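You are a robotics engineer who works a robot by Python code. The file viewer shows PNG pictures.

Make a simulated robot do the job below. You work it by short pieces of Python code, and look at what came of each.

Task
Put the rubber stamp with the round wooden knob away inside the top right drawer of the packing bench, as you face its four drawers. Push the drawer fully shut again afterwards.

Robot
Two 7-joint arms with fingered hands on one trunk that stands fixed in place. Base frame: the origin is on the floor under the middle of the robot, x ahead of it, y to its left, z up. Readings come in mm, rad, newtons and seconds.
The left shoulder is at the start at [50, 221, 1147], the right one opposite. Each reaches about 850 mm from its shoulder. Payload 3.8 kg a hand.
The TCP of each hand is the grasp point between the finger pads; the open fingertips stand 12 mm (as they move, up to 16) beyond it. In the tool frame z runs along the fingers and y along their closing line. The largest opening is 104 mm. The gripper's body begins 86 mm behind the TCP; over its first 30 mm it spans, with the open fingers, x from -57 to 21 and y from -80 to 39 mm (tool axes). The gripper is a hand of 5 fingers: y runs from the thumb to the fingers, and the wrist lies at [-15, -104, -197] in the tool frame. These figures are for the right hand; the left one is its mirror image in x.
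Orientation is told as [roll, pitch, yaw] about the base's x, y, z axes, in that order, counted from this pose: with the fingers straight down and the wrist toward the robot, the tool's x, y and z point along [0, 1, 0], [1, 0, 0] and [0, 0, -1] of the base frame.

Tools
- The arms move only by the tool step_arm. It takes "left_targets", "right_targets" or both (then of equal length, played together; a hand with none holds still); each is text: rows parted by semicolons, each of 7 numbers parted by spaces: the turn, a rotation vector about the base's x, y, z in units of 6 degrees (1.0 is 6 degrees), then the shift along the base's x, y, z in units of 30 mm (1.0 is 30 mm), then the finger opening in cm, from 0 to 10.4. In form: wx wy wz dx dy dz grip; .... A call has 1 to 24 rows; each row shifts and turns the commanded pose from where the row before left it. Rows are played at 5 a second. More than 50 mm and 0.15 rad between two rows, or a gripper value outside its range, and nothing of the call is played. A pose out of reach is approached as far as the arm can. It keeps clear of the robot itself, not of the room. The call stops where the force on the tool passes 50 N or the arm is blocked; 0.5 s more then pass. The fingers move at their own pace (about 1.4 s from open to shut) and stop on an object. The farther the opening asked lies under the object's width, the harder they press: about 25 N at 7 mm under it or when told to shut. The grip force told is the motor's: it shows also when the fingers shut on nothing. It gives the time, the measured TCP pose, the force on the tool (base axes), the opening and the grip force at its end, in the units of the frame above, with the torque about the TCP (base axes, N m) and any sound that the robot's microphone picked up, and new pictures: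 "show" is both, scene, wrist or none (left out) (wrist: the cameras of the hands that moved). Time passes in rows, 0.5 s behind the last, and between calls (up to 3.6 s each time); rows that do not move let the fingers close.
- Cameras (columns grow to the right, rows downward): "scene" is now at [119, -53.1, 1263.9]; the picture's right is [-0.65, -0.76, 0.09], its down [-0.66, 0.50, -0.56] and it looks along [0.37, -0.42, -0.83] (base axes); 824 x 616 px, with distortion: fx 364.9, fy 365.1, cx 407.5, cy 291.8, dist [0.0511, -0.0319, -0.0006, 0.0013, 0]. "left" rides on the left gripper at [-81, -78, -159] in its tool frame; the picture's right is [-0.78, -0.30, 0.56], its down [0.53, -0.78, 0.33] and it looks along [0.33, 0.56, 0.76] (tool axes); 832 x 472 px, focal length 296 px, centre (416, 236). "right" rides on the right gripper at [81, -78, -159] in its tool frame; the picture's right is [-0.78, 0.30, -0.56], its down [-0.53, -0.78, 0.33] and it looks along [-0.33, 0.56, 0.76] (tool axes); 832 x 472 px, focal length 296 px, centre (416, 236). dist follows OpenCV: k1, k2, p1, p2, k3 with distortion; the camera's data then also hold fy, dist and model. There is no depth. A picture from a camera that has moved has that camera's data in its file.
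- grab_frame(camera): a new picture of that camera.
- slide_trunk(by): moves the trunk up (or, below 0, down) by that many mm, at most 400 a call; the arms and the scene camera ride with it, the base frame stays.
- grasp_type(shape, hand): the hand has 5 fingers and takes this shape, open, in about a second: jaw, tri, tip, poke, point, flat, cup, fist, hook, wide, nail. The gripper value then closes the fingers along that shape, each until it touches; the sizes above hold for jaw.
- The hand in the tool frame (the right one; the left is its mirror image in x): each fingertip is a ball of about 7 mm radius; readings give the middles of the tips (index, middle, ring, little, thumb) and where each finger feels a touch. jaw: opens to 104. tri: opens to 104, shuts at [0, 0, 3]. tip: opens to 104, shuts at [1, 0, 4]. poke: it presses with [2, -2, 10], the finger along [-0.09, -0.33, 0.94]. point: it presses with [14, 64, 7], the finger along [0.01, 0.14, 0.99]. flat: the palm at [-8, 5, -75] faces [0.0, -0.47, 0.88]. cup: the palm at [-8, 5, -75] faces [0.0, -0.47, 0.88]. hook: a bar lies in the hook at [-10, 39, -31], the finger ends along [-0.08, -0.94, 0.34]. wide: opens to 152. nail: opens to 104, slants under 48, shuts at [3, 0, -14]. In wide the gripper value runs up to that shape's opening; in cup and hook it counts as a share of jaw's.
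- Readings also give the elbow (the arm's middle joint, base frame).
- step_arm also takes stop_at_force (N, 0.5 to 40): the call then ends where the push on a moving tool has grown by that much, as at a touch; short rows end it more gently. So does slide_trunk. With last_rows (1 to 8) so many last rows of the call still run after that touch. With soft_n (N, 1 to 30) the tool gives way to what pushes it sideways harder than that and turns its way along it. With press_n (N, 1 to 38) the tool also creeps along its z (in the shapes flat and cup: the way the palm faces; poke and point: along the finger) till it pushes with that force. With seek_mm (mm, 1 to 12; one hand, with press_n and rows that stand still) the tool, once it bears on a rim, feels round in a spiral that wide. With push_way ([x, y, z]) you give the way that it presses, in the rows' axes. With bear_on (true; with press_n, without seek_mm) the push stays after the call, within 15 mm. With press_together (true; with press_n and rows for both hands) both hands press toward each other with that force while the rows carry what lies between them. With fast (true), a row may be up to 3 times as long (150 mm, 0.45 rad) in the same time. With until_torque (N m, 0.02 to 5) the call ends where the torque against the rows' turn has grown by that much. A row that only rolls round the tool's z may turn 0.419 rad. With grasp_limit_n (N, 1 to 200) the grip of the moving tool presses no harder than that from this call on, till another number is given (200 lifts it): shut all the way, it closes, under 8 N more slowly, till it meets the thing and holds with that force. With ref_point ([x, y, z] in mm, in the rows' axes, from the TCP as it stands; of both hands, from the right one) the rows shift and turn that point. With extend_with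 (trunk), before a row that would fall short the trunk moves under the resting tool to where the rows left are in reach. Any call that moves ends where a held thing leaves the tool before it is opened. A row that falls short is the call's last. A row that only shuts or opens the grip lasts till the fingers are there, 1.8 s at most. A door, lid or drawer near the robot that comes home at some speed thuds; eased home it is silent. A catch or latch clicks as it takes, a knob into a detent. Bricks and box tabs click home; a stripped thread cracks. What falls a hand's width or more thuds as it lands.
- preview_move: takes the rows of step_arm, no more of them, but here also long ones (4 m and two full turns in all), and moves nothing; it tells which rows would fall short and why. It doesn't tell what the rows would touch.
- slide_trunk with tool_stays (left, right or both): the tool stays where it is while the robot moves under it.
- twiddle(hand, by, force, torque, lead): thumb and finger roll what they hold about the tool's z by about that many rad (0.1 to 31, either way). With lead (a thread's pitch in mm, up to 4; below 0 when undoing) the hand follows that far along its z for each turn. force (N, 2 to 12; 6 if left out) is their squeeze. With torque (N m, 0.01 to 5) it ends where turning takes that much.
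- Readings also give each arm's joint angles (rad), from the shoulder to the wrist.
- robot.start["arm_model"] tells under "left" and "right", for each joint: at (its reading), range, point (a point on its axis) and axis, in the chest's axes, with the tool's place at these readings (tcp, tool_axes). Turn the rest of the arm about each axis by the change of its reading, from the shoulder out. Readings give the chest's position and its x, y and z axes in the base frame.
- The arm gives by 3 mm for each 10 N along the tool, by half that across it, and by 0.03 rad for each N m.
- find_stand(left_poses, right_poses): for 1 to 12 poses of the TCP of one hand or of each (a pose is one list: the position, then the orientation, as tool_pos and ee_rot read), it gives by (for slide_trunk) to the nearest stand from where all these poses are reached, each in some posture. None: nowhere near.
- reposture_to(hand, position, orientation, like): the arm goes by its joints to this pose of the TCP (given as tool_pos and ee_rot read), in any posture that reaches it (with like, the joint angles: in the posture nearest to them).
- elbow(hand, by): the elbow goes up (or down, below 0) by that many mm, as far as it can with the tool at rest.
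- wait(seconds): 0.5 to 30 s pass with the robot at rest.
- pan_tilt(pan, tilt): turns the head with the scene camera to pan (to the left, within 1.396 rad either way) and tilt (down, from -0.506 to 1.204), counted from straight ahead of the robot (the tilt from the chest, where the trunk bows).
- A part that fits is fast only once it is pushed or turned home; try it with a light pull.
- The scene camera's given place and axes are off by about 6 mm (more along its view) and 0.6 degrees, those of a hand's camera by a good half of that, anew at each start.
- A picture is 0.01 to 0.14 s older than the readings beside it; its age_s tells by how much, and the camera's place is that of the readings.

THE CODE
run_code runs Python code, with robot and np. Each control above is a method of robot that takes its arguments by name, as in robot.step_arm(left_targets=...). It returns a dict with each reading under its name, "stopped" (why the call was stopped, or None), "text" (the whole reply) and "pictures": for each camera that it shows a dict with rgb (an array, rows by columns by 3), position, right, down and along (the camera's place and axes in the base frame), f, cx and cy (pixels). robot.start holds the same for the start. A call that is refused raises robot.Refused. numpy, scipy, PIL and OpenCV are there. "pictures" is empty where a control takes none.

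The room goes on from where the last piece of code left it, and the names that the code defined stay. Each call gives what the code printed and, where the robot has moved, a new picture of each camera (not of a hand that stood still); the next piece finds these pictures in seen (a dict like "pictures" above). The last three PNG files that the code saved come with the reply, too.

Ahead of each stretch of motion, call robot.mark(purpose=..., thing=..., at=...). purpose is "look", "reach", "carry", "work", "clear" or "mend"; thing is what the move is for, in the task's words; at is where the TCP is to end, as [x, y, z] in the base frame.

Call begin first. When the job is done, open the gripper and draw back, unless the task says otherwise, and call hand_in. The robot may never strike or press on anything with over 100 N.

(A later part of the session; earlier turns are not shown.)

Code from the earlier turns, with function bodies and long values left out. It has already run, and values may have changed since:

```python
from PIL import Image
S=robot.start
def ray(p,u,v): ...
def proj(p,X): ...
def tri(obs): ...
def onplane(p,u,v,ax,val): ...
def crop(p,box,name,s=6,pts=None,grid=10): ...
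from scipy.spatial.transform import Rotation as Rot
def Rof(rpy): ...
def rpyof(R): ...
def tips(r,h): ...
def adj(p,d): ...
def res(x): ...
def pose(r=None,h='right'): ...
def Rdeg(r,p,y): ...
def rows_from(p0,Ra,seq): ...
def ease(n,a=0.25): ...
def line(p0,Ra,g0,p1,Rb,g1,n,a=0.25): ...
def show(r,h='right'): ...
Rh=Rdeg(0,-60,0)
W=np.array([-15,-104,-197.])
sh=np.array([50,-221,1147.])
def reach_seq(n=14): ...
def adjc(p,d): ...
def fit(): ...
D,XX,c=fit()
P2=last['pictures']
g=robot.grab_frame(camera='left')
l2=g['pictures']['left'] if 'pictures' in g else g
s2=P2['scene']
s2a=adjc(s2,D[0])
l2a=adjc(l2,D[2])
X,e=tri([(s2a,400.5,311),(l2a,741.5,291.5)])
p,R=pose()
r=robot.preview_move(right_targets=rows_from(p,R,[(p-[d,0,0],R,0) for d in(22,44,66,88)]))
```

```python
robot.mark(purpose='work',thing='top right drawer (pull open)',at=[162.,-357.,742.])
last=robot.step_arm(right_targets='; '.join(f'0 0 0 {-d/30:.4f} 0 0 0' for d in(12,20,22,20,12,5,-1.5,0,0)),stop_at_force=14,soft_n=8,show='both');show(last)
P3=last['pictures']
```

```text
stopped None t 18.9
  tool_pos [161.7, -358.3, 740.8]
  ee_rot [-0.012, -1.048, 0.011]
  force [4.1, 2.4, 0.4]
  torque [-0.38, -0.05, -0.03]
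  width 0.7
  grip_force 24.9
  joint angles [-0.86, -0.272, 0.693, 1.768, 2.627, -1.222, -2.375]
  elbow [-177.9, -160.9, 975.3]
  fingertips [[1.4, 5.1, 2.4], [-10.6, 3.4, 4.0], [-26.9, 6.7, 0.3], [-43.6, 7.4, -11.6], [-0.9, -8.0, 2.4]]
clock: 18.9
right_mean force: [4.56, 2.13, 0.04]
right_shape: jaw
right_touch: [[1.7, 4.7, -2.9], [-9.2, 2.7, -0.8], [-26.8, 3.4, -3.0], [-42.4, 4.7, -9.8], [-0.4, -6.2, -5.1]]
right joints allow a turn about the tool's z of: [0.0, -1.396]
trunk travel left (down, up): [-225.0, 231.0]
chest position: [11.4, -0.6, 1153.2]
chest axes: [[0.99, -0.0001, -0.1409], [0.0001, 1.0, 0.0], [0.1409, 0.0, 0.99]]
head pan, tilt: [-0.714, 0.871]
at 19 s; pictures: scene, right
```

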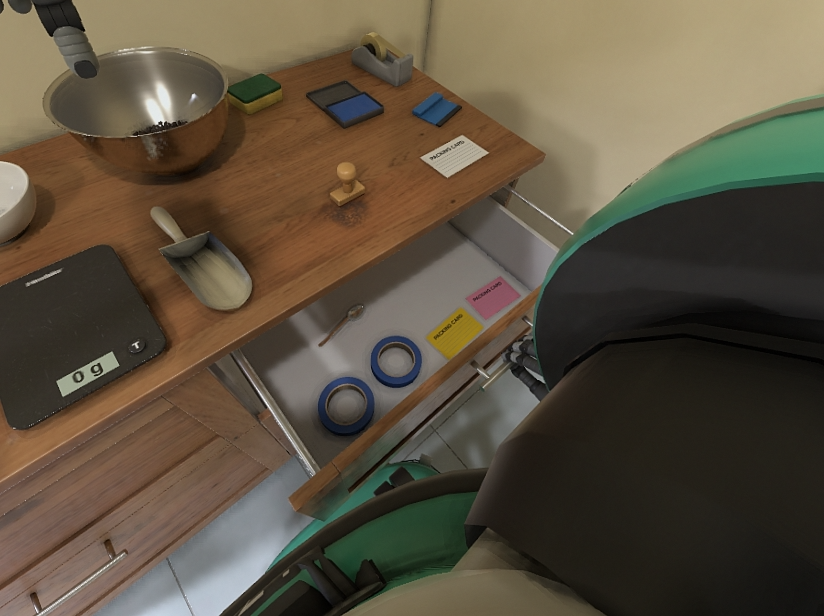

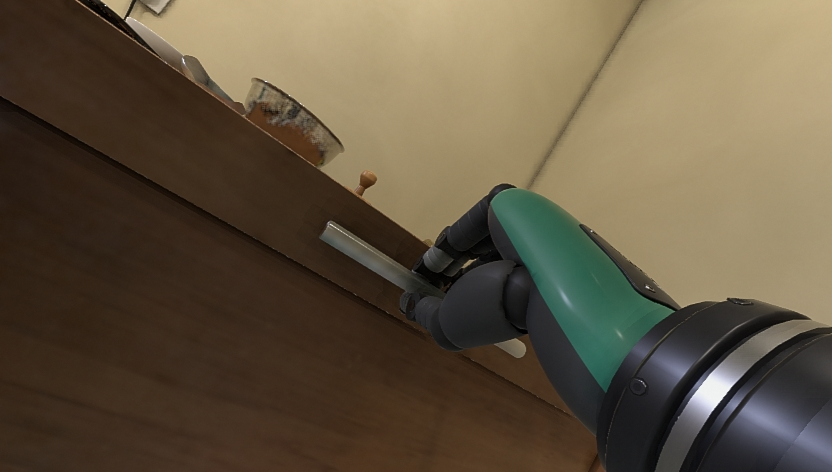

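```python
from scipy.interpolate import PchipInterpolator, CubicSpline
def spline(wps,n,a=0.2,lever=300):
    # wps: rows of x y z roll pitch yaw(deg) grip(mm)
    A=np.array(wps,float)
    d=np.sqrt((np.diff(A[:,:3],axis=0)**2).sum(1)+(lever*np.radians(np.diff(A[:,3:6],axis=0)))**2@np.ones(3))
    t=np.r_[0,np.cumsum(d)]/d.sum();f=PchipInterpolator(t,A)
    return [(v[:3],Rdeg(*v[3:6]),v[6]) for v in f(np.minimum(ease(n,a),1))]
def cur(g=None):
    return list(last['right_tool_pos'])+list(np.degrees(last['right_ee_rot']))+[last['right_width'] if g is None else g]
def chk(p,R,seq,verbose=True):
    mx=mr=0
    for q,Rq,g in seq:
        mx=max(mx,np.linalg.norm(q-p));mr=max(mr,np.linalg.norm(Rot.from_matrix(Rq@R.T).as_rotvec()));p,R=q,Rq
        if verbose:print(q.round(),np.degrees(rpyof(Rq)).round(),round(g),'wrist',(q+Rq@W).round(),round(np.linalg.norm(q+Rq@W-sh)))
    print('max step',mx,mr)
p,R=pose()
w1=[[136,-360,758,0,-60,0,38],[145,-365,820,0,-58,0,42],[240,-372,858,0,-54,0,48],[400,-368,890,0,-40,0,56],[505,-345,925,0,-8,0,62],[549,-333,915,0,15,0,64]]
seq=spline(w1,20);chk(np.array(w1[0][:3]),Rh,seq)
Rg=Rdeg(0,15,0)
tail=[(np.array([549,-333,857.]),Rg,30),(np.array([450,-370,900.]),Rg,30),(np.array([335,-420,850.]),Rg,30),(np.array([330,-430,660.]),Rg,30),(np.array([380,-430,550.]),Rg,30)]
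r=robot.preview_move(right_targets=rows_from(p,R,[(np.array(w1[0][:3]),Rh,38)]+seq[::2]+[seq[-1]]+tail));print(r['text'])
```

```text
[ 136. -361.  771.] [  0. -60.   0.] 39 wrist [ -86. -376.  781.] 420
[ 139. -363.  794.] [  0. -59.   0.] 40 wrist [ -84. -378.  806.] 398
[ 145. -365.  819.] [  0. -58.   0.] 42 wrist [ -78. -380.  835.] 372
[ 169. -368.  838.] [  0. -57.   0.] 44 wrist [ -52. -383.  859.] 346
[ 212. -371.  851.] [  0. -55.   0.] 47 wrist [  -9. -386.  878.] 321
[ 252. -372.  861.] [  0. -53.   0.] 49 wrist [  31. -387.  895.] 302
[ 289. -372.  869.] [  0. -51.   0.] 51 wrist [  71. -387.  913.] 288
[ 328. -371.  876.] [  0. -48.   0.] 52 wrist [ 112. -386.  930.] 279
[ 364. -370.  882.] [  0. -45.   0.] 54 wrist [ 151. -385.  949.] 276
[ 395. -368.  889.] [  0. -41.   0.] 56 wrist [ 187. -383.  970.] 277
[ 420. -366.  896.] [  0. -36.   0.] 57 wrist [ 220. -381.  994.] 279
[ 443. -362.  905.] [  0. -31.   0.] 58 wrist [ 253. -377. 1022.] 285
[ 464. -357.  914.] [  0. -24.   0.] 60 wrist [ 289. -372. 1052.] 298
[ 483. -351.  921.] [  0. -17.   0.] 61 wrist [ 326. -366. 1079.] 319
[ 500. -346.  925.] [  0. -10.   0.] 62 wrist [ 363. -361. 1100.] 346
[ 516. -342.  925.] [ 0. -3.  0.] 63 wrist [ 400. -357. 1115.] 377
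[ 530. -339.  923.] [0. 4. 0.] 63 wrist [ 439. -354. 1126.] 411
[ 540. -336.  920.] [0. 9. 0.] 64 wrist [ 469. -351. 1131.] 439
[ 546. -334.  917.] [ 0. 13.  0.] 64 wrist [ 489. -349. 1132.] 457
[ 549. -333.  915.] [ 0. 15.  0.] 64 wrist [ 500. -348. 1132.] 467
max step 44.96337306005337 0.12158207012669764
right hand would fall short: row 8, 9, 10, 11, 12, 13, 14, 15, 16, 17 (row 8: joint 1, 5 at its end (1 is at the shoulder); short by 44.0 mm and 0.192 rad; another posture of the arm reaches the last pose; with extend_with the robot looks for a place from which the rows are in reach)
right fingertips at the last pose, as now bent (base frame): [[382.0, -427.0, 549.0], [380.0, -439.0, 549.0], [384.0, -456.0, 551.0], [387.0, -472.0, 563.0], [369.0, -429.0, 553.0]]
at 19 s; pictures: scene
```

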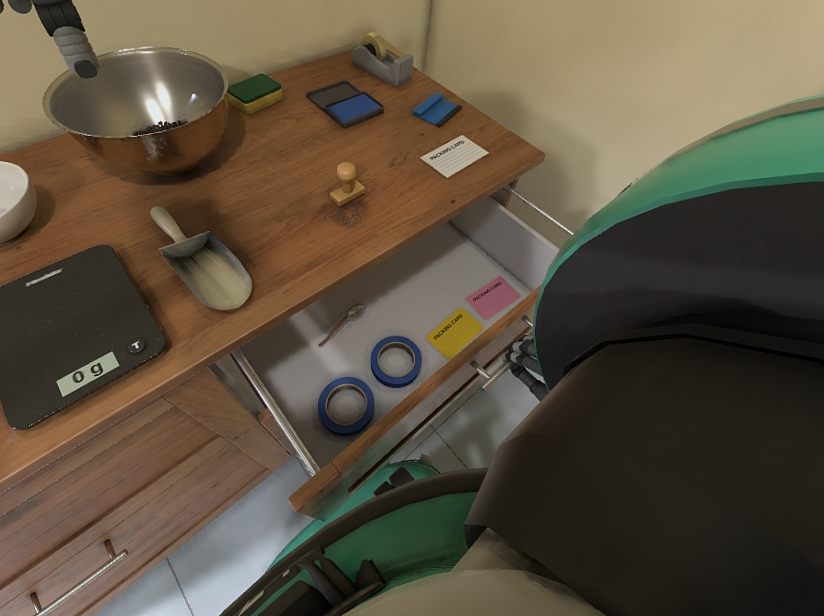

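```python
AM=S['arm_model']['right']
qa=np.array(AM['at']);PT=np.array(AM['point']);AX=np.array(AM['axis']);AX/=np.linalg.norm(AX,axis=1)[:,None];RG=np.array(AM['range'])
def fk(q,r=None):
    r=r or last
    C=np.array(r['chest axes']).T;c=np.array(r['chest position'])
    Rm=np.eye(3);t=np.zeros(3);pts=[];axs=[]
    for i in range(7):
        pts.append(C@(Rm@PT[i]+t)+c);axs.append(C@Rm@AX[i])
        Ri=Rot.from_rotvec(AX[i]*(q[i]-qa[i])).as_matrix()
        t=Rm@(PT[i]-Ri@PT[i])+t;Rm=Rm@Ri
    return C@(Rm@np.array(AM['tcp'])+t)+c,C@Rm@np.array(AM['tool_axes']).T,np.array(pts),np.array(axs)
q=np.array(last['right_joint angles']);a,b,pts,_=fk(q);print(a,np.degrees(rpyof(b)),pts.round())
def ik(q,pt,Rt,it=12):
    q=q.copy()
    for _ in range(it):
        a,b,pts,axs=fk(q)
        e=np.r_[(pt-a)/300,Rot.from_matrix(Rt@b.T).as_rotvec()]
        J=np.vstack([np.cross(axs,a-pts).T/300,axs.T])
        q=q+J.T@np.linalg.solve(J@J.T+1e-4*np.eye(6),e)
        q=np.clip(q,RG[:,0],RG[:,1])
    return q,np.linalg.norm(e)
def sim(q,seq,every=1):
    for i,(pt,Rt,g) in enumerate(seq):
        q,e=ik(q,pt,Rt)
        if i%every==0 or i==len(seq)-1:print(i,pt.round(),np.degrees(rpyof(Rt)).round(),q.round(2),'elb',fk(q)[2][3].round(),round(e,3))
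    return q
print('way in, as simulated');_=sim(np.array(S['right_joint angles']),[(a,b,c) for a,b,c in spline([[322,-442,1037,0,0,0,0],[337,-456,943,0,-10,0,0],[342,-431,861,0,-29,0,0],[339,-357,768,0,-60,0,0]],15)],3)
print('plan');_=sim(q,seq,2)
```

```text
[ 162.02454806 -357.24190431  742.56451668] [ -0.85238677 -60.15988288   0.77447097] [[  51. -153. 1148.]
 [  51. -222. 1148.]
 [ -20. -198. 1102.]
 [-178. -161.  974.]
 [-156. -226.  889.]
 [ -61. -372.  750.]
 [  -6. -372.  757.]]
way in, as simulated
0 [ 324. -445. 1027.] [ 0. -1.  0.] [-0.11  0.78  1.05  2.33  1.22 -1.87  0.04] elb [  18. -445.  960.] 0.0
3 [ 336. -456.  949.] [ 0. -9.  0.] [-0.22  0.46  1.01  2.36  1.06 -1.58 -0.22] elb [ -24. -374.  908.] 0.0
6 [ 341. -441.  882.] [  0. -23.   0.] [-0.32  0.07  0.96  2.37  1.07 -1.21 -0.59] elb [ -63. -267.  881.] 0.0
9 [ 342. -412.  827.] [  0. -39.   0.] [-0.38 -0.23  0.89  2.25  1.39 -0.93 -1.15] elb [ -77. -178.  887.] 0.0
12 [ 340. -372.  781.] [  0. -55.   0.] [-0.35 -0.4   0.86  2.01  1.87 -0.97 -1.8 ] elb [ -64. -128.  894.] 0.008
14 [ 339. -357.  768.] [  0. -60.   0.] [-0.37 -0.4   0.82  1.91  2.04 -1.   -2.  ] elb [ -67. -127.  896.] 0.008
plan
0 [ 136. -361.  771.] [  0. -60.   0.] [-0.96 -0.3   0.72  1.85  2.66 -1.25 -2.33] elb [-193. -153.  999.] 0.0
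2 [ 145. -365.  819.] [  0. -58.   0.] [-1.06 -0.34  0.74  2.05  2.66 -1.15 -2.24] elb [-205. -144. 1027.] 0.0
4 [ 212. -371.  851.] [  0. -55.   0.] [-1.05 -0.26  0.72  2.25  2.59 -0.87 -2.11] elb [-208. -166. 1021.] 0.0
6 [ 289. -372.  869.] [  0. -51.   0.] [-1.   -0.03  0.65  2.38  2.47 -0.49 -1.94] elb [-205. -230. 1003.] 0.0
8 [ 364. -370.  882.] [  0. -45.   0.] [-1.    0.45  0.59  2.42  2.41 -0.   -1.68] elb [-171. -364. 1019.] 0.0
10 [ 420. -366.  896.] [  0. -36.   0.] [-1.15  0.99  0.77  2.41  2.77  0.38 -1.63] elb [ -81. -477. 1088.] 0.014
12 [ 464. -357.  914.] [  0. -24.   0.] [-1.15  1.22  1.13  2.5   2.86  0.71 -1.99] elb [ -19. -505. 1115.] 0.882
14 [ 500. -346.  925.] [  0. -10.   0.] [-1.12  1.44  1.27  2.51  2.86  1.21 -2.09] elb [  44. -515. 1136.] 1.451
16 [ 530. -339.  923.] [0. 4. 0.] [ 2.5   2.23 -2.19  2.51  2.86  0.9  -2.61] elb [ -50. -467. 1022.] 1.803
18 [ 546. -334.  917.] [ 0. 13.  0.] [ 0.73  0.1   0.28  1.77  2.86  1.89 -3.  ] elb [ 235. -260.  923.] 0.647
19 [ 549. -333.  915.] [ 0. 15.  0.] [ 0.76  0.11  0.27  1.72  2.86  1.91 -3.  ] elb [ 242. -261.  929.] 0.634
at 19 s; pictures: none, as the robot has not moved
```

```python
def simq(q,seq):
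    Q=[];E=[]
    for pt,Rt,g in seq:
        q,e=ik(q,pt,Rt,6);Q.append(q);E.append(e)
    return np.array(Q),np.array(E)
cands={}
for dy,yw in[(0,15),(0,30),(-40,15),(-40,30),(-80,0),(-80,15)]:
    w=[[136,-360,758,0,-60,0,38],[145,-365+dy*.2,820,0,-56,yw*.2,42],[235,-372+dy*.8,860,0,-44,yw*.8,48],[380,-368+dy,895,0,-22,yw,56],[495,-345+dy*.4,925,0,2,yw*.6,62],[549,-333,915,0,15,yw*.3,64]]
    sq=spline(w,21);Q,E=simq(q,sq);cands[dy,yw]=sq
    print(dy,yw,'err',E.max().round(3),'maxdq',np.abs(np.diff(Q,axis=0)).max().round(2),'end',Q[-1].round(2),'j4max',Q[:,3].max().round(2),'j5max',Q[:,4].max().round(2),'elbow',fk(Q[-1])[2][3].round())
    r=robot.preview_move(right_targets=rows_from(p,R,[(np.array(w1[0][:3]),Rh,38)]+sq));print('   ',r['text'].split('\n')[0])
```

```text
0 15 err 0.282 maxdq 0.55 end [-1.04  2.04  1.03  1.63  1.57 -1.02  0.45] j4max 2.43 j5max 2.66 elbow [ 199. -471. 1192.]
    every row is in reach
0 30 err 0.052 maxdq 0.28 end [-1.15  2.01  1.18  1.62  1.55 -1.06  0.35] j4max 2.27 j5max 2.66 elbow [ 198. -474. 1178.]
    every row is in reach
-40 15 err 0.174 maxdq 0.41 end [-1.15  2.01  1.17  1.63  1.52 -1.07  0.45] j4max 2.32 j5max 2.66 elbow [ 198. -474. 1179.]
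    every row is in reach
-40 30 err 0.037 maxdq 0.29 end [-1.15  2.01  1.18  1.62  1.55 -1.06  0.35] j4max 2.16 j5max 2.66 elbow [ 198. -474. 1178.]
    every row is in reach
-80 0 err 1.648 maxdq 2.18 end [ 0.76  0.57 -0.11  1.64  0.6  -1.8   0.14] j4max 2.51 j5max 2.86 elbow [ 218. -377.  963.]
    every row is in reach
-80 15 err 0.119 maxdq 0.33 end [-1.15  2.01  1.18  1.63  1.52 -1.07  0.45] j4max 2.2 j5max 2.66 elbow [ 198. -474. 1178.]
    every row is in reach
at 19 s; pictures: scene
```

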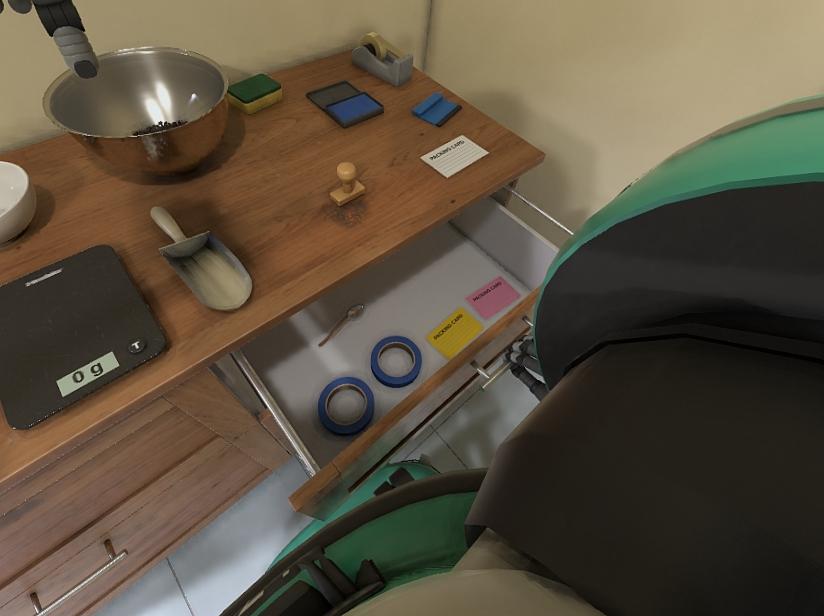

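```python
dy,yw=-45,22
w1=[[136,-360,758,0,-60,0,38],[145,-365+dy*.2,820,0,-56,yw*.2,42],[235,-372+dy*.8,860,0,-44,yw*.8,48],[380,-368+dy,895,0,-22,yw,56],[495,-347+dy*.4,925,0,2,yw*.7,62],[550,-334,912,0,14,8,64]]
sq=spline(w1,21);chk(np.array(w1[0][:3]),Rh,sq,False)
Rg=Rdeg(0,14,8)
tail=[(np.array([549,-333,857.]),Rg,30),(np.array([450,-380,900.]),Rg,30),(np.array([335,-430,850.]),Rg,30),(np.array([330,-430,660.]),Rg,30),(np.array([380,-430,550.]),Rg,30),
(np.array([330,-430,660.]),Rg,30),(np.array([320,-440,800.]),Rdeg(0,5,15),30),(np.array([240,-430,850.]),Rdeg(0,-25,20),30),(np.array([140,-390,820.]),Rdeg(0,-50,10),30),(np.array([136,-360,758.]),Rh,30),(np.array([388,-360,744.]),Rh,30)]
r=robot.preview_move(right_targets=rows_from(p,R,[(np.array(w1[0][:3]),Rh,38)]+sq[::2]+tail));print(r['text'])
qq=sim(q,sq,4);_=sim(qq,tail)
```

```text
max step 32.19868906756085 0.09392581285414221
every row is in reach
right fingertips at the last pose, as now bent (base frame): [[391.0, -357.0, 750.0], [390.0, -369.0, 748.0], [389.0, -386.0, 753.0], [379.0, -402.0, 759.0], [384.0, -359.0, 739.0]]
0 [ 136. -362.  769.] [  0. -60.   1.] [-0.95 -0.29  0.72  1.84  2.66 -1.25 -2.33] elb [-193. -157.  997.] 0.0
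4 [ 175. -391.  842.] [  0. -51.  11.] [-1.11 -0.08  0.82  2.11  2.63 -1.05 -2.04] elb [-220. -219. 1036.] 0.0
8 [ 290. -411.  875.] [  0. -36.  20.] [-1.15  0.46  0.93  2.23  2.45 -0.64 -1.57] elb [-185. -373. 1062.] 0.009
12 [ 403. -410.  902.] [ -0. -18.  22.] [-1.15  1.04  1.1   2.16  1.76 -0.57 -0.53] elb [ -66. -487. 1101.] 0.0
16 [ 497. -364.  925.] [ 0.  2. 15.] [-1.14  1.63  1.21  1.93  1.45 -0.9   0.2 ] elb [  98. -511. 1151.] 0.0
20 [ 550. -334.  912.] [ 0. 14.  8.] [-1.15  2.    1.17  1.63  1.53 -1.04  0.37] elb [ 196. -475. 1177.] 0.0
0 [ 549. -333.  857.] [ 0. 14.  8.] [-1.15  2.05  1.    1.61  1.53 -0.87  0.41] elb [ 206. -469. 1175.] 0.006
1 [ 450. -380.  900.] [ 0. 14.  8.] [-0.93  1.61  0.97  1.97  1.42 -1.09  0.33] elb [  90. -512. 1150.] 0.0
2 [ 335. -430.  850.] [ 0. 14.  8.] [-0.94  1.08  0.95  2.19  1.26 -1.16  0.07] elb [ -43. -491. 1078.] 0.0
3 [ 330. -430.  660.] [ 0. 14.  8.] [-0.65  1.38  0.04  1.84  1.01 -0.51  0.32] elb [  34. -509. 1089.] 0.0
4 [ 380. -430.  550.] [ 0. 14.  8.] [ 1.06  1.14 -1.97  1.33  1.05 -0.16  0.57] elb [ 161. -475. 1049.] 0.0
5 [ 330. -430.  660.] [ 0. 14.  8.] [ 0.94  1.57 -1.67  1.84  0.96 -0.37  0.53] elb [  71. -513. 1124.] 0.0
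6 [ 320. -440.  800.] [-0.  5. 15.] [ 0.94  1.99 -1.48  2.15  1.57 -0.33 -0.13] elb [ -14. -500. 1214.] 0.0
7 [ 240. -430.  850.] [  0. -25.  20.] [ 1.69  2.57 -2.13  2.23  2.57 -0.59 -1.66] elb [-181. -402. 1137.] 0.08
8 [ 140. -390.  820.] [  0. -50.  10.] [ 1.73  2.57 -2.54  1.97  2.86 -1.11 -2.56] elb [-185. -395. 1119.] 0.645
9 [ 136. -360.  758.] [  0. -60.   0.] [ 2.02  2.57 -2.57  1.81  2.86 -1.18 -2.82] elb [-167. -394. 1053.] 0.902
10 [ 388. -360.  744.] [  0. -60.   0.] [ 2.57  2.57 -2.57  1.99  2.86 -0.49 -2.77] elb [ -85. -394.  953.] 1.007
at 19 s; pictures: scene
```

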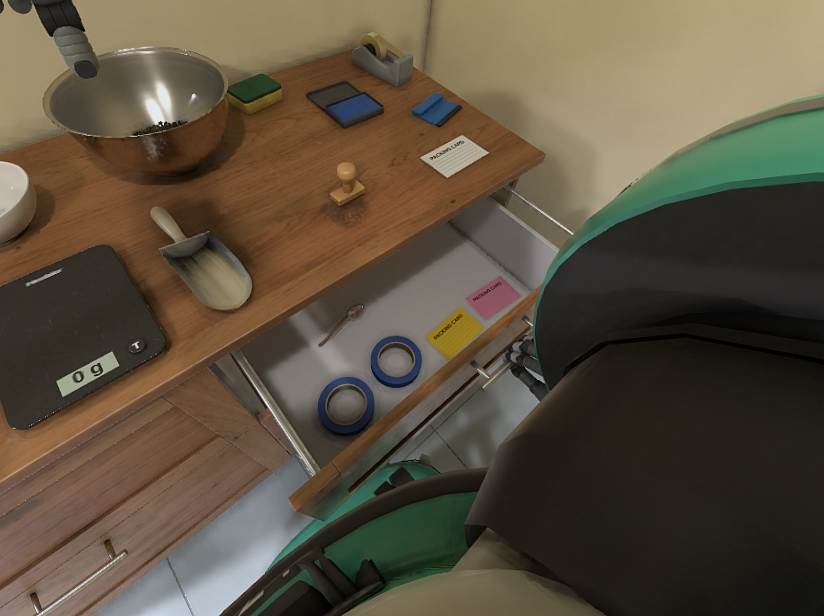

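```python
p,R=pose()
robot.mark(purpose='clear',thing='handle of the top right drawer',at=[134.,-360.,758.])
last=robot.step_arm(right_targets=rows_from(p,R,[(p,R,40),(p+[-9,0,5],R,40),(p+[-20,-1,12],Rh,40),(np.array([134,-360,758.]),Rh,40)]),show='both');show(last)
```

```text
stopped None t 22.1
  tool_pos [133.6, -358.3, 761.1]
  ee_rot [0.008, -1.047, -0.008]
  force [0.3, -0.3, 0.3]
  torque [0.0, 0.01, 0.01]
  width 38.2
  grip_force 0.0
  joint angles [-1.007, -0.216, 0.632, 1.806, 2.772, -1.232, -2.433]
  elbow [-204.1, -175.1, 1005.4]
  fingertips [[6.5, 27.5, 3.9], [-11.4, 27.0, 4.6], [-25.8, 26.8, 0.3], [-41.7, 29.9, -12.8], [-0.3, -28.2, 2.8]]
clock: 22.1
right_shape: jaw
right joints allow a turn about the tool's z of: [0.175, -1.396]
trunk travel left (down, up): [-226.0, 231.0]
chest position: [11.1, -0.5, 1152.7]
chest axes: [[0.9899, 0.0, -0.1414], [0.0, 1.0, -0.0001], [0.1414, 0.0001, 0.9899]]
head pan, tilt: [-0.714, 0.871]
at 22 s; pictures: scene, right
```

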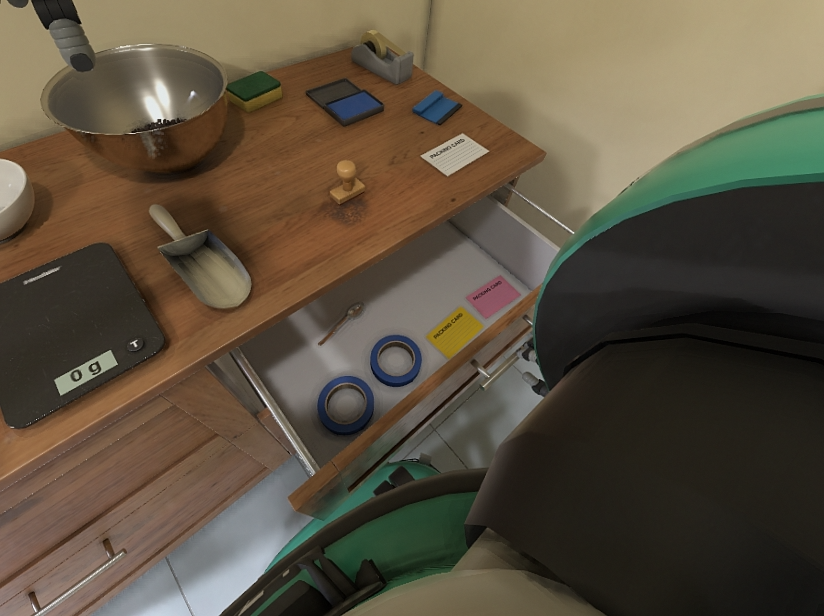

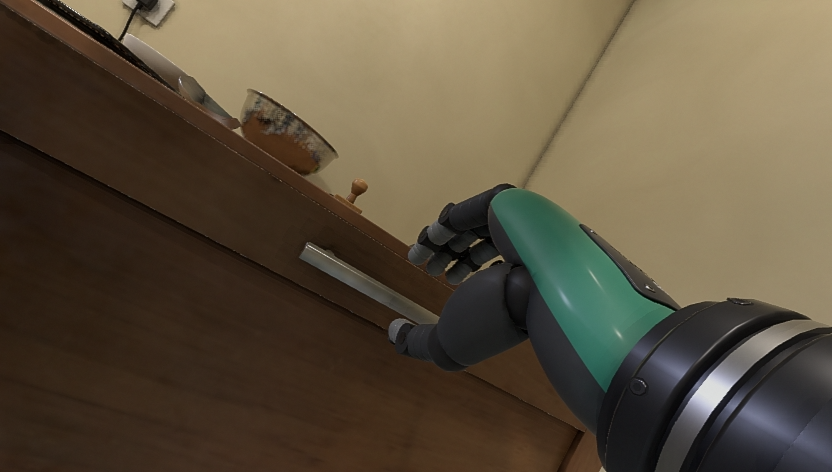

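```python
p,R=pose()
w1[0]=cur(40)
sq=spline(w1,20);chk(p,R,sq,False)
rows=rows_from(p,R,sq)
r=robot.preview_move(right_targets=rows);print(r['text'].split('\n')[0])
if r['text'].startswith('every row'):
    robot.mark(purpose='reach',thing='rubber stamp with the round wooden knob',at=[550.,-334.,912.])
    last=robot.step_arm(right_targets=rows,show='both');show(last);P4=last['pictures']
```

```text
max step 33.361972739186626 0.09849824530884142
every row is in reach
stopped stopped in row 13 (right hand): the arm was blocked (forearm on something outside); the commanded pose is now the measured one t 25.1
  tool_pos [368.0, -413.5, 893.2]
  ee_rot [0.005, -0.414, 0.377]
  force [0.5, -0.1, -0.6]
  torque [0.0, 0.0, 0.0]
  width 57.4
  grip_force 0.0
  joint angles [-0.833, 0.707, 0.93, 2.19, 1.733, -0.768, -0.756]
  elbow [-112.5, -429.7, 1019.5]
  fingertips [[5.9, 35.8, 4.4], [-10.5, 34.5, 4.0], [-26.9, 35.7, -0.8], [-41.8, 38.9, -11.9], [0.0, -36.2, 2.4]]
clock: 25.1
right_shape: jaw
right joints allow a turn about the tool's z of: [1.047, -2.967]
the right forearm leant on something, up to 40 N
trunk travel left (down, up): [-227.0, 229.0]
chest position: [10.3, 0.5, 1154.8]
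chest axes: [[0.9903, 0.0001, -0.1389], [-0.0002, 1.0, -0.001], [0.1389, 0.0011, 0.9903]]
head pan, tilt: [-0.714, 0.871]
stops so far: 1
stopped in row 13 (right hand): the arm was blocked (forearm on something outside); the commanded pose is now the measured one
at 25 s; pictures: scene, right
```

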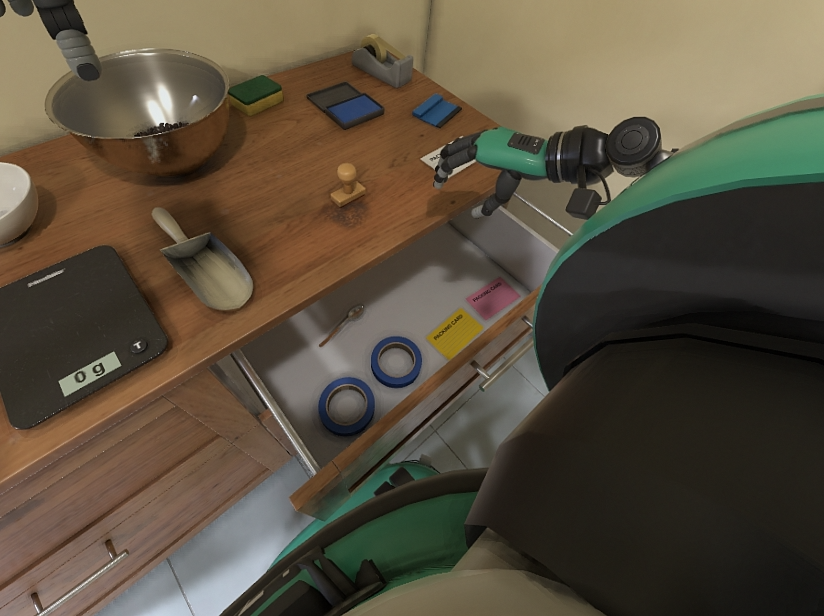

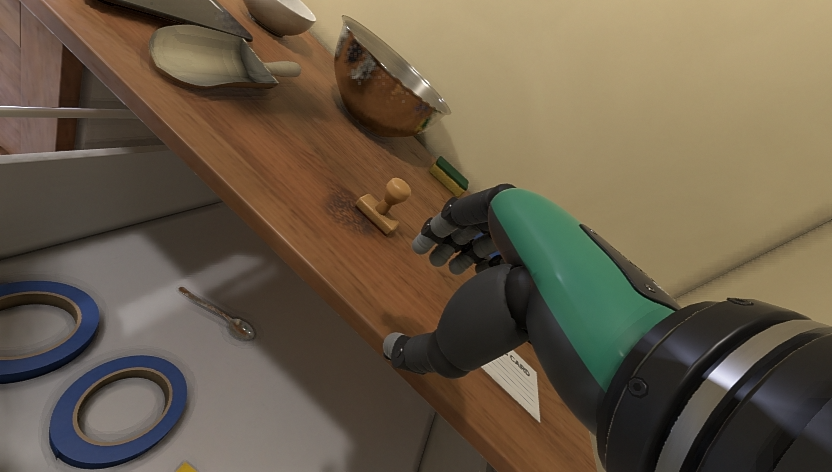

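```python
print(fk(np.array(last['right_joint angles']))[2].round())
robot.mark(purpose='look',thing='what the right forearm touched',at=[368.,-413.,893.])
r=robot.pan_tilt(pan=-1.39,tilt=0.35);P5=r['pictures'];print(r['text'])
s5=P5['scene'];print({k:v for k,v in s5.items() if k!='rgb'})
print(proj(s5,fk(np.array(last['right_joint angles']))[2][3:]))
Image.fromarray(s5['rgb']).resize((1648,1232),Image.LANCZOS).save('a.png')
```

```text
[[  50. -151. 1150.]
 [  50. -220. 1150.]
 [  -5. -277. 1112.]
 [-111. -428. 1019.]
 [  -9. -467. 1014.]
 [ 212. -494. 1033.]
 [ 256. -476. 1006.]]
clock: 26.5
left_tool_pos: [458.1, -62.9, 1151.4]
left_ee_rot: [-0.001, 0.0, 0.0]
left_force: [0.1, -0.1, -0.8]
left_torque: [-0.01, -0.01, -0.04]
left_width: 103.7
left_grip_force: 0.1
left_shape: jaw
left_fingertips: [[-6.5, 58.0, 2.3], [10.2, 59.0, 4.0], [27.4, 59.6, 0.0], [42.9, 56.8, -18.7], [0.7, -58.3, 2.5]]
left_joint angles: [1.778, 0.134, -1.049, 1.703, 1.002, -2.009, 1.285]
left_elbow: [341.6, 236.5, 1182.2]
right_tool_pos: [368.5, -413.2, 893.7]
right_ee_rot: [0.005, -0.414, 0.377]
right_force: [0.0, -0.3, -0.3]
right_torque: [-0.01, -0.04, 0.01]
right_width: 57.4
right_grip_force: 0.0
right_shape: jaw
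right_fingertips: [[5.9, 35.8, 4.4], [-10.5, 34.5, 4.0], [-26.9, 35.7, -0.8], [-41.8, 38.9, -11.9], [0.0, -36.2, 2.4]]
right_joint angles: [-0.831, 0.707, 0.927, 2.19, 1.731, -0.764, -0.756]
right_elbow: [-112.6, -427.2, 1016.2]
the right forearm leant on something, up to 9 N
trunk travel left (down, up): [-227.0, 229.0]
chest position: [10.2, 0.6, 1154.7]
chest axes: [[0.9903, -0.0002, -0.1389], [0.0, 1.0, -0.0012], [0.1389, 0.0012, 0.9903]]
head pan, tilt: [-1.386, 0.353]
stops so far: 1
{'position': array([  82. ,  -95.5, 1319.2]), 'right': array([-0.9736, -0.183 ,  0.1367]), 'down': array([-0.193 ,  0.3384, -0.921 ]), 'along': array([ 0.1223, -0.923 , -0.3647]), 'f': 364.9, 'cx': 407.5, 'cy': 291.8, 'fy': 365.1, 'dist': array([ 0.0511, -0.0319, -0.0006,  0.0013,  0.    ]), 'model': 'radial', 'age_s': 0.134}
[[604.23580077 482.07238735]
 [503.26565201 435.61851097]
 [338.20363447 369.61060581]
 [299.88621956 386.90188713]]
at 27 s; pictures: scene, a.png
```

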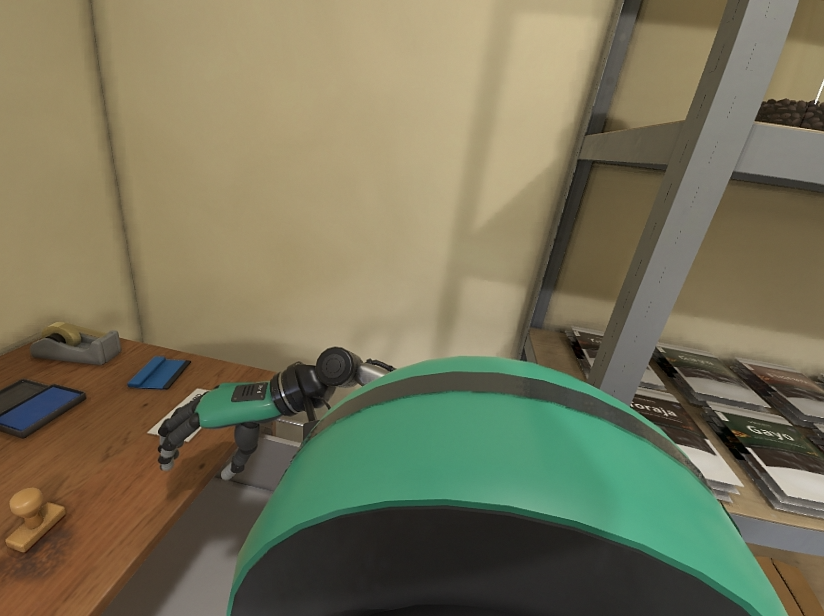

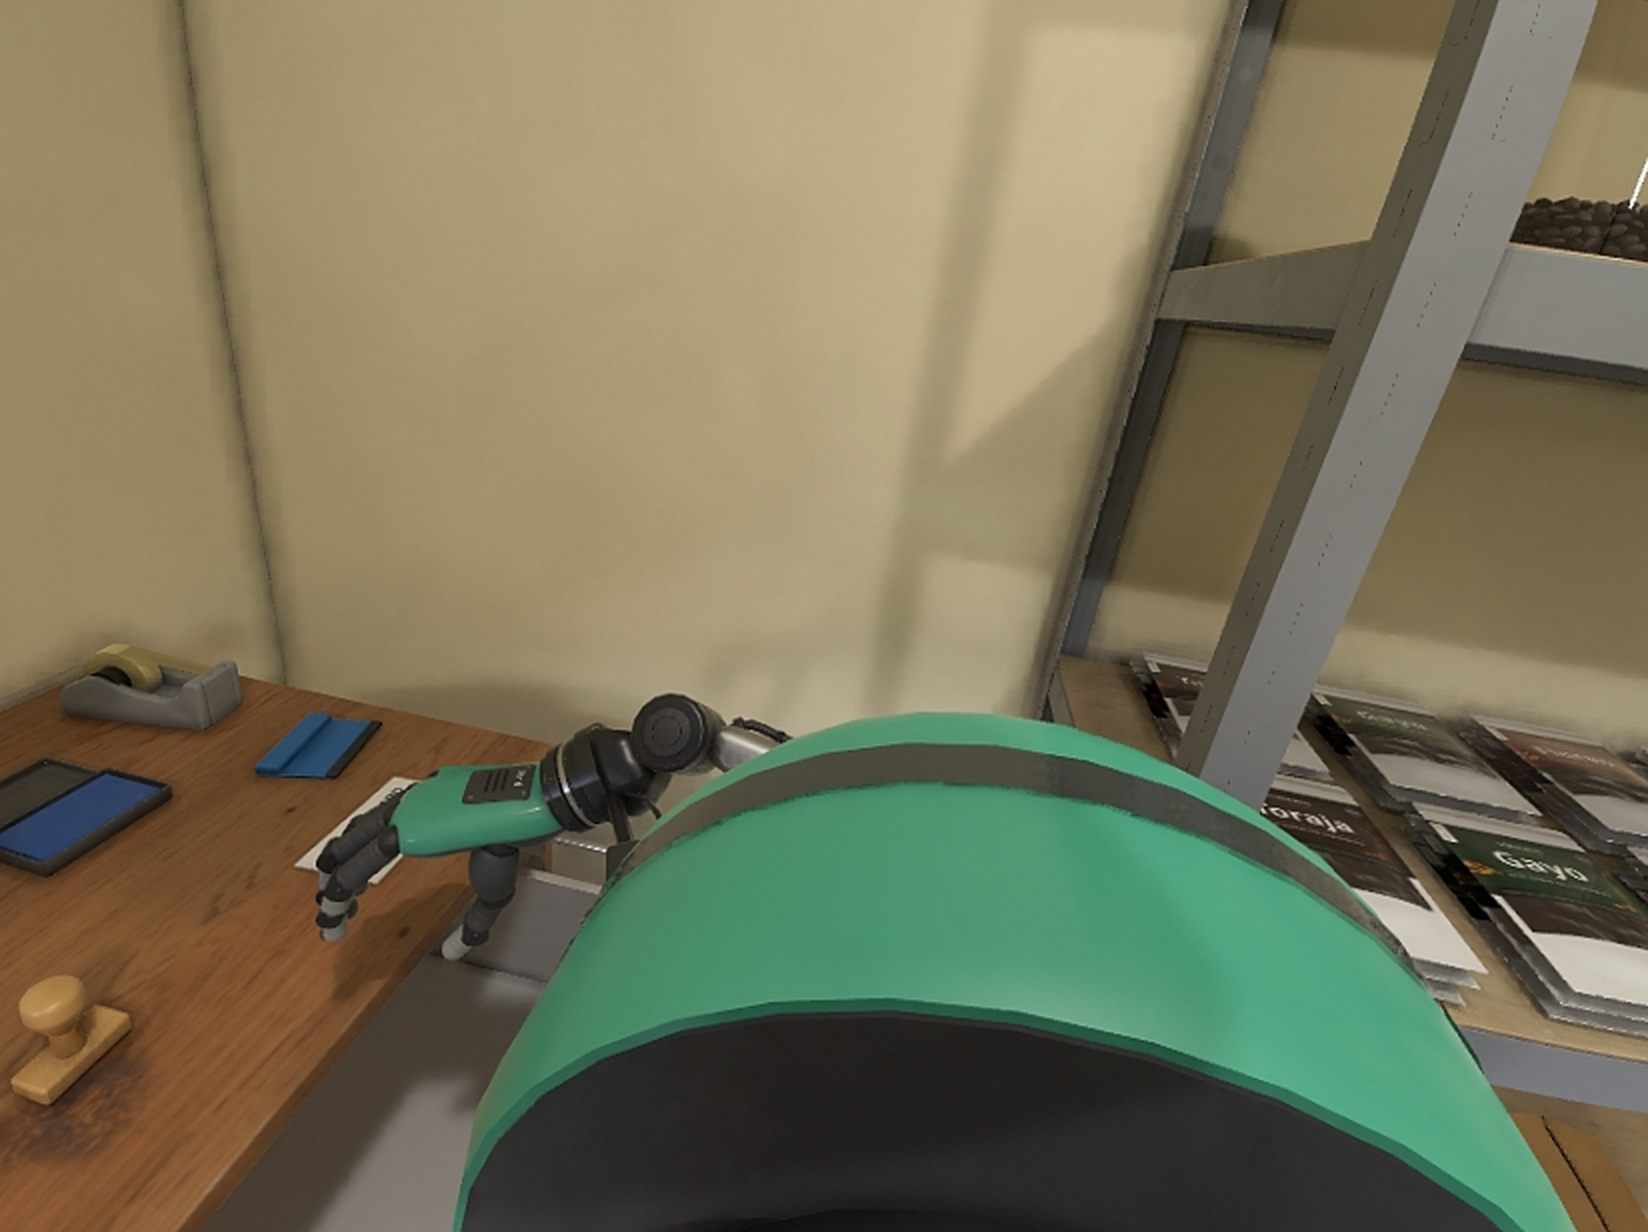

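```python
s5a=adjc(s5,D[0])
for y in(-935,-900):
    print('back post',y,[onplane(s5a,u,v,1,y) for u,v in[(620,10),(578,158),(530,328),(641,5),(548,295)]])
for x in(-100,-110,-120,-130):
    print('front post',x,[onplane(s5a,u,v,0,x) for u,v in[(727,0),(685,121),(590,376)]],[onplane(s5a,u,v,0,x) for u,v in[(752,0),(655,247),(600,388)]])
    print('   beam top',[onplane(s5a,u,v,0,x) for u,v in[(586,135),(684,121)]],'bottom',[onplane(s5a,u,v,0,x) for u,v in[(578,159),(666,165)]])
```

```text
back post -935 [array([-105. , -935. , 1578.3]), array([-107.6, -935. , 1334.4]), array([-112., -935.,  948.]), array([-136.7, -935. , 1588.2]), array([-129.8, -935. , 1038.8])]
back post -900 [array([ -97.3, -900. , 1567.5]), array([ -99.7, -900. , 1333.8]), array([-103.9, -900. ,  963.5]), array([-127.7, -900. , 1577. ]), array([-121.1, -900. , 1050.5])]
front post -100 [array([-100. , -528.3, 1468.9]), array([-100. , -525.6, 1371.2]), array([-100. , -519.1, 1084.4])] [array([-100. , -484.9, 1456.3]), array([-100. , -487.9, 1256.5]), array([-100. , -485.2, 1090.7])]
   beam top [array([-100. , -892.5, 1374.1]), array([-100. , -527.6, 1371.4])] bottom [array([-100. , -898.8, 1332. ]), array([-100. , -530.2, 1331.3])]
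front post -110 [array([-110. , -552.3, 1477.2]), array([-110. , -549.4, 1374.1]), array([-110. , -542.6, 1071.4])] [array([-110. , -506.5, 1463.9]), array([-110. , -509.6, 1253. ]), array([-110. , -506.7, 1078.1])]
   beam top [array([-110. , -936.5, 1377.1]), array([-110. , -551.5, 1374.2])] bottom [array([-110. , -943.2, 1332.7]), array([-110. , -554.3, 1332. ])]
front post -120 [array([-120. , -576.2, 1485.4]), array([-120. , -573.2, 1376.9]), array([-120. , -566. , 1058.4])] [array([-120. , -528. , 1471.4]), array([-120. , -531.4, 1249.5]), array([-120. , -528.3, 1065.5])]
   beam top [array([-120. , -980.5, 1380.1]), array([-120. , -575.4, 1377.1])] bottom [array([-120. , -987.6, 1333.4]), array([-120. , -578.3, 1332.6])]
front post -130 [array([-130. , -600.2, 1493.6]), array([-130. , -596.9, 1379.7]), array([-130. , -589.5, 1045.4])] [array([-130. , -549.6, 1478.9]), array([-130. , -553.1, 1246. ]), array([-130. , -549.9, 1052.8])]
   beam top [array([ -130. , -1024.6,  1383. ]), array([-130. , -599.3, 1379.9])] bottom [array([ -130., -1032.,  1334.]), array([-130. , -602.4, 1333.2])]
at 27 s; pictures: none, as the robot has not moved
```

```python
robot.mark(purpose='mend',thing='right elbow away from the rack post',at=[368.,-413.,893.])
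last=robot.elbow(hand='right',by=-90);show(last)
```

```text
stopped None t 27.6
  tool_pos [369.1, -413.8, 892.1]
  ee_rot [0.006, -0.417, 0.376]
  force [-0.5, 0.4, 0.1]
  torque [0.04, -0.02, 0.01]
  width 57.6
  grip_force 0.0
  joint angles [-0.457, 0.456, 0.881, 2.19, 1.489, -1.126, -0.74]
  elbow [-76.2, -371.9, 925.8]
  fingertips [[5.9, 35.8, 4.4], [-10.9, 35.7, 3.8], [-26.9, 35.7, -0.8], [-41.8, 38.9, -11.9], [0.0, -36.2, 2.4]]
clock: 27.6
right_shape: jaw
the right forearm leant on something, up to 6 N
trunk travel left (down, up): [-227.0, 229.0]
chest position: [10.2, -0.3, 1153.7]
chest axes: [[0.9902, 0.0, -0.1395], [0.0, 1.0, 0.0001], [0.1395, -0.0001, 0.9902]]
head pan, tilt: [-1.388, 0.353]
stops so far: 1
at 28 s; pictures: scene
```

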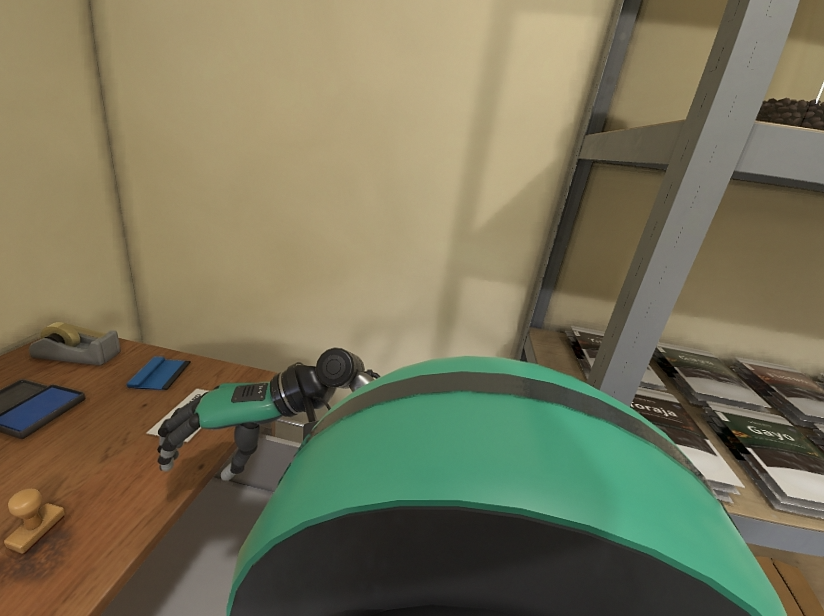

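```python
robot.mark(purpose='look',thing='rubber stamp and open drawer',at=[369.,-414.,892.])
r=robot.pan_tilt(pan=-0.714,tilt=0.871)
p,R=pose();q=np.array(last['right_joint angles'])
w2=[cur(58),[480,-365,920,0,-8,15,62],[550,-334,912,0,14,8,64]]
sq=spline(w2,12,a=.3);chk(p,R,sq,False)
_=sim(q,sq)
r=robot.preview_move(right_targets=rows_from(p,R,sq));print(r['text'],list(r.keys()))
```

```text
max step 26.357607756537526 0.0899117037141368
0 [ 377. -410.  895.] [  0. -23.  21.] [-0.44  0.48  0.86  2.2   1.45 -1.11 -0.69] elb [ -71. -376.  930.] 0.0
1 [ 391. -404.  900.] [  0. -22.  20.] [-0.41  0.54  0.81  2.2   1.39 -1.1  -0.6 ] elb [ -59. -389.  934.] 0.0
2 [ 412. -395.  907.] [  0. -19.  19.] [-0.36  0.63  0.74  2.2   1.3  -1.1  -0.45] elb [ -39. -409.  941.] 0.0
3 [ 436. -385.  913.] [  0. -16.  18.] [-0.28  0.74  0.64  2.18  1.21 -1.11 -0.29] elb [ -12. -431.  953.] 0.0
4 [ 457. -375.  918.] [  0. -12.  17.] [-0.18  0.86  0.52  2.14  1.14 -1.13 -0.14] elb [  17. -452.  969.] 0.0
5 [ 477. -366.  920.] [ 0. -9. 15.] [-0.05  0.97  0.37  2.09  1.1  -1.16 -0.01] elb [  47. -468.  989.] 0.0
6 [ 495. -358.  920.] [-0. -5. 14.] [ 0.13  1.07  0.16  2.02  1.09 -1.18  0.1 ] elb [  77. -479. 1011.] 0.0
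7 [ 512. -351.  919.] [ 0. -0. 12.] [ 0.38  1.1  -0.09  1.94  1.08 -1.25  0.17] elb [ 110. -480. 1025.] 0.0
8 [ 527. -344.  918.] [ 0.  5. 11.] [ 0.61  1.04 -0.27  1.84  1.05 -1.37  0.19] elb [ 145. -469. 1023.] 0.0
9 [ 539. -339.  916.] [0. 9. 9.] [ 0.75  0.96 -0.37  1.74  1.01 -1.47  0.2 ] elb [ 173. -454. 1019.] 0.0
10 [ 546. -336.  913.] [ 0. 12.  8.] [ 0.83  0.91 -0.42  1.67  0.99 -1.53  0.2 ] elb [ 191. -444. 1019.] 0.0
11 [ 550. -334.  912.] [ 0. 14.  8.] [ 0.86  0.88 -0.45  1.63  0.97 -1.56  0.19] elb [ 199. -438. 1019.] 0.0
every row is in reach
right fingertips at the last pose, as now bent (base frame): [[582.0, -324.0, 900.0], [585.0, -340.0, 900.0], [588.0, -356.0, 904.0], [596.0, -370.0, 915.0], [513.0, -339.0, 919.0]] ['stopped', 'text', 'every row is in reach', 'right fingertips at the last pose, as now bent (base frame)', 'pictures']
at 29 s; pictures: scene
```

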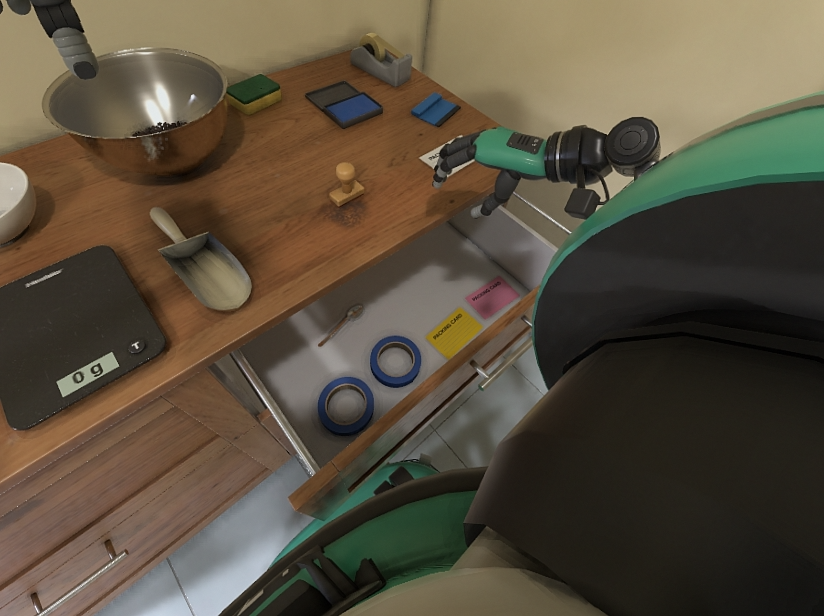

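```python
w2=[cur(58),[485,-375,920,0,-8,14,62],[550,-334,910,0,14,8,64]]
sq=spline(w2,12,a=.3)
robot.mark(purpose='reach',thing='rubber stamp with the round wooden knob',at=[550.,-334.,910.])
last=robot.step_arm(right_targets=rows_from(p,R,sq),show='both');show(last);P6=last['pictures']
```

```text
stopped None t 31.8
  tool_pos [549.0, -334.9, 911.0]
  ee_rot [0.006, 0.251, 0.136]
  force [-0.9, -1.0, 0.1]
  torque [0.01, -0.01, -0.02]
  width 64.0
  grip_force 0.0
  joint angles [0.845, 0.86, -0.414, 1.627, 0.956, -1.581, 0.187]
  elbow [201.9, -434.5, 1018.5]
  fingertips [[6.0, 38.5, 3.8], [-11.8, 38.3, 3.5], [-27.2, 39.4, 0.1], [-43.0, 42.4, -11.6], [-0.1, -38.6, 2.6]]
clock: 31.8
right_shape: jaw
right joints allow a turn about the tool's z of: [2.443, -1.571]
trunk travel left (down, up): [-227.0, 229.0]
chest position: [10.3, -0.2, 1153.8]
chest axes: [[0.9902, 0.0, -0.1394], [0.0, 1.0, 0.0], [0.1394, 0.0, 0.9902]]
head pan, tilt: [-0.716, 0.873]
stops so far: 1
at 32 s; pictures: scene, right
```

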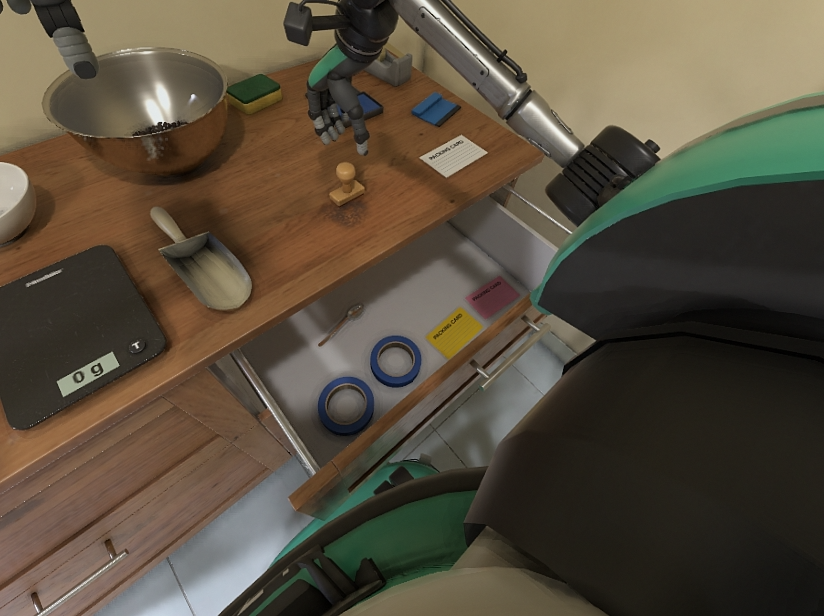

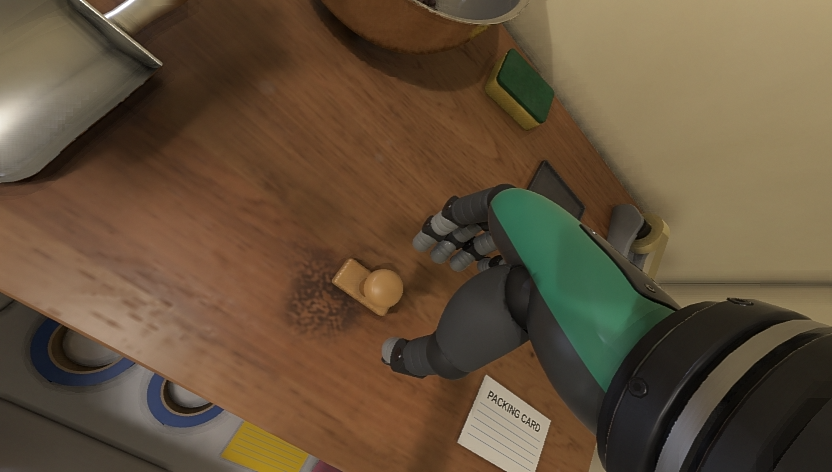

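```python
r6=P6['right'];r4=P4['right']
print(proj(adjc(r6,D[1]),XX['knob']),proj(r6,XX['knob']),proj(adjc(r4,D[1]),XX['knob']))
crop(r6,(320,220,460,380),'a.png',6,pts=np.vstack([proj(adjc(r6,D[1]),[XX[n] for n in('knob','FL','BL','FR')]),proj(adjc(r6,D[1]),tips(last,'right'))]))
crop(r4,(340,160,440,250),'b.png',7,pts=proj(adjc(r4,D[1]),[XX[n] for n in('knob','FL','BL','FR')]))
```

```text
[[383.4509988  290.90093374]] [[382.21838327 288.21411736]] [[398.08856311 190.00911763]]
at 32 s; pictures: a.png, b.png
```

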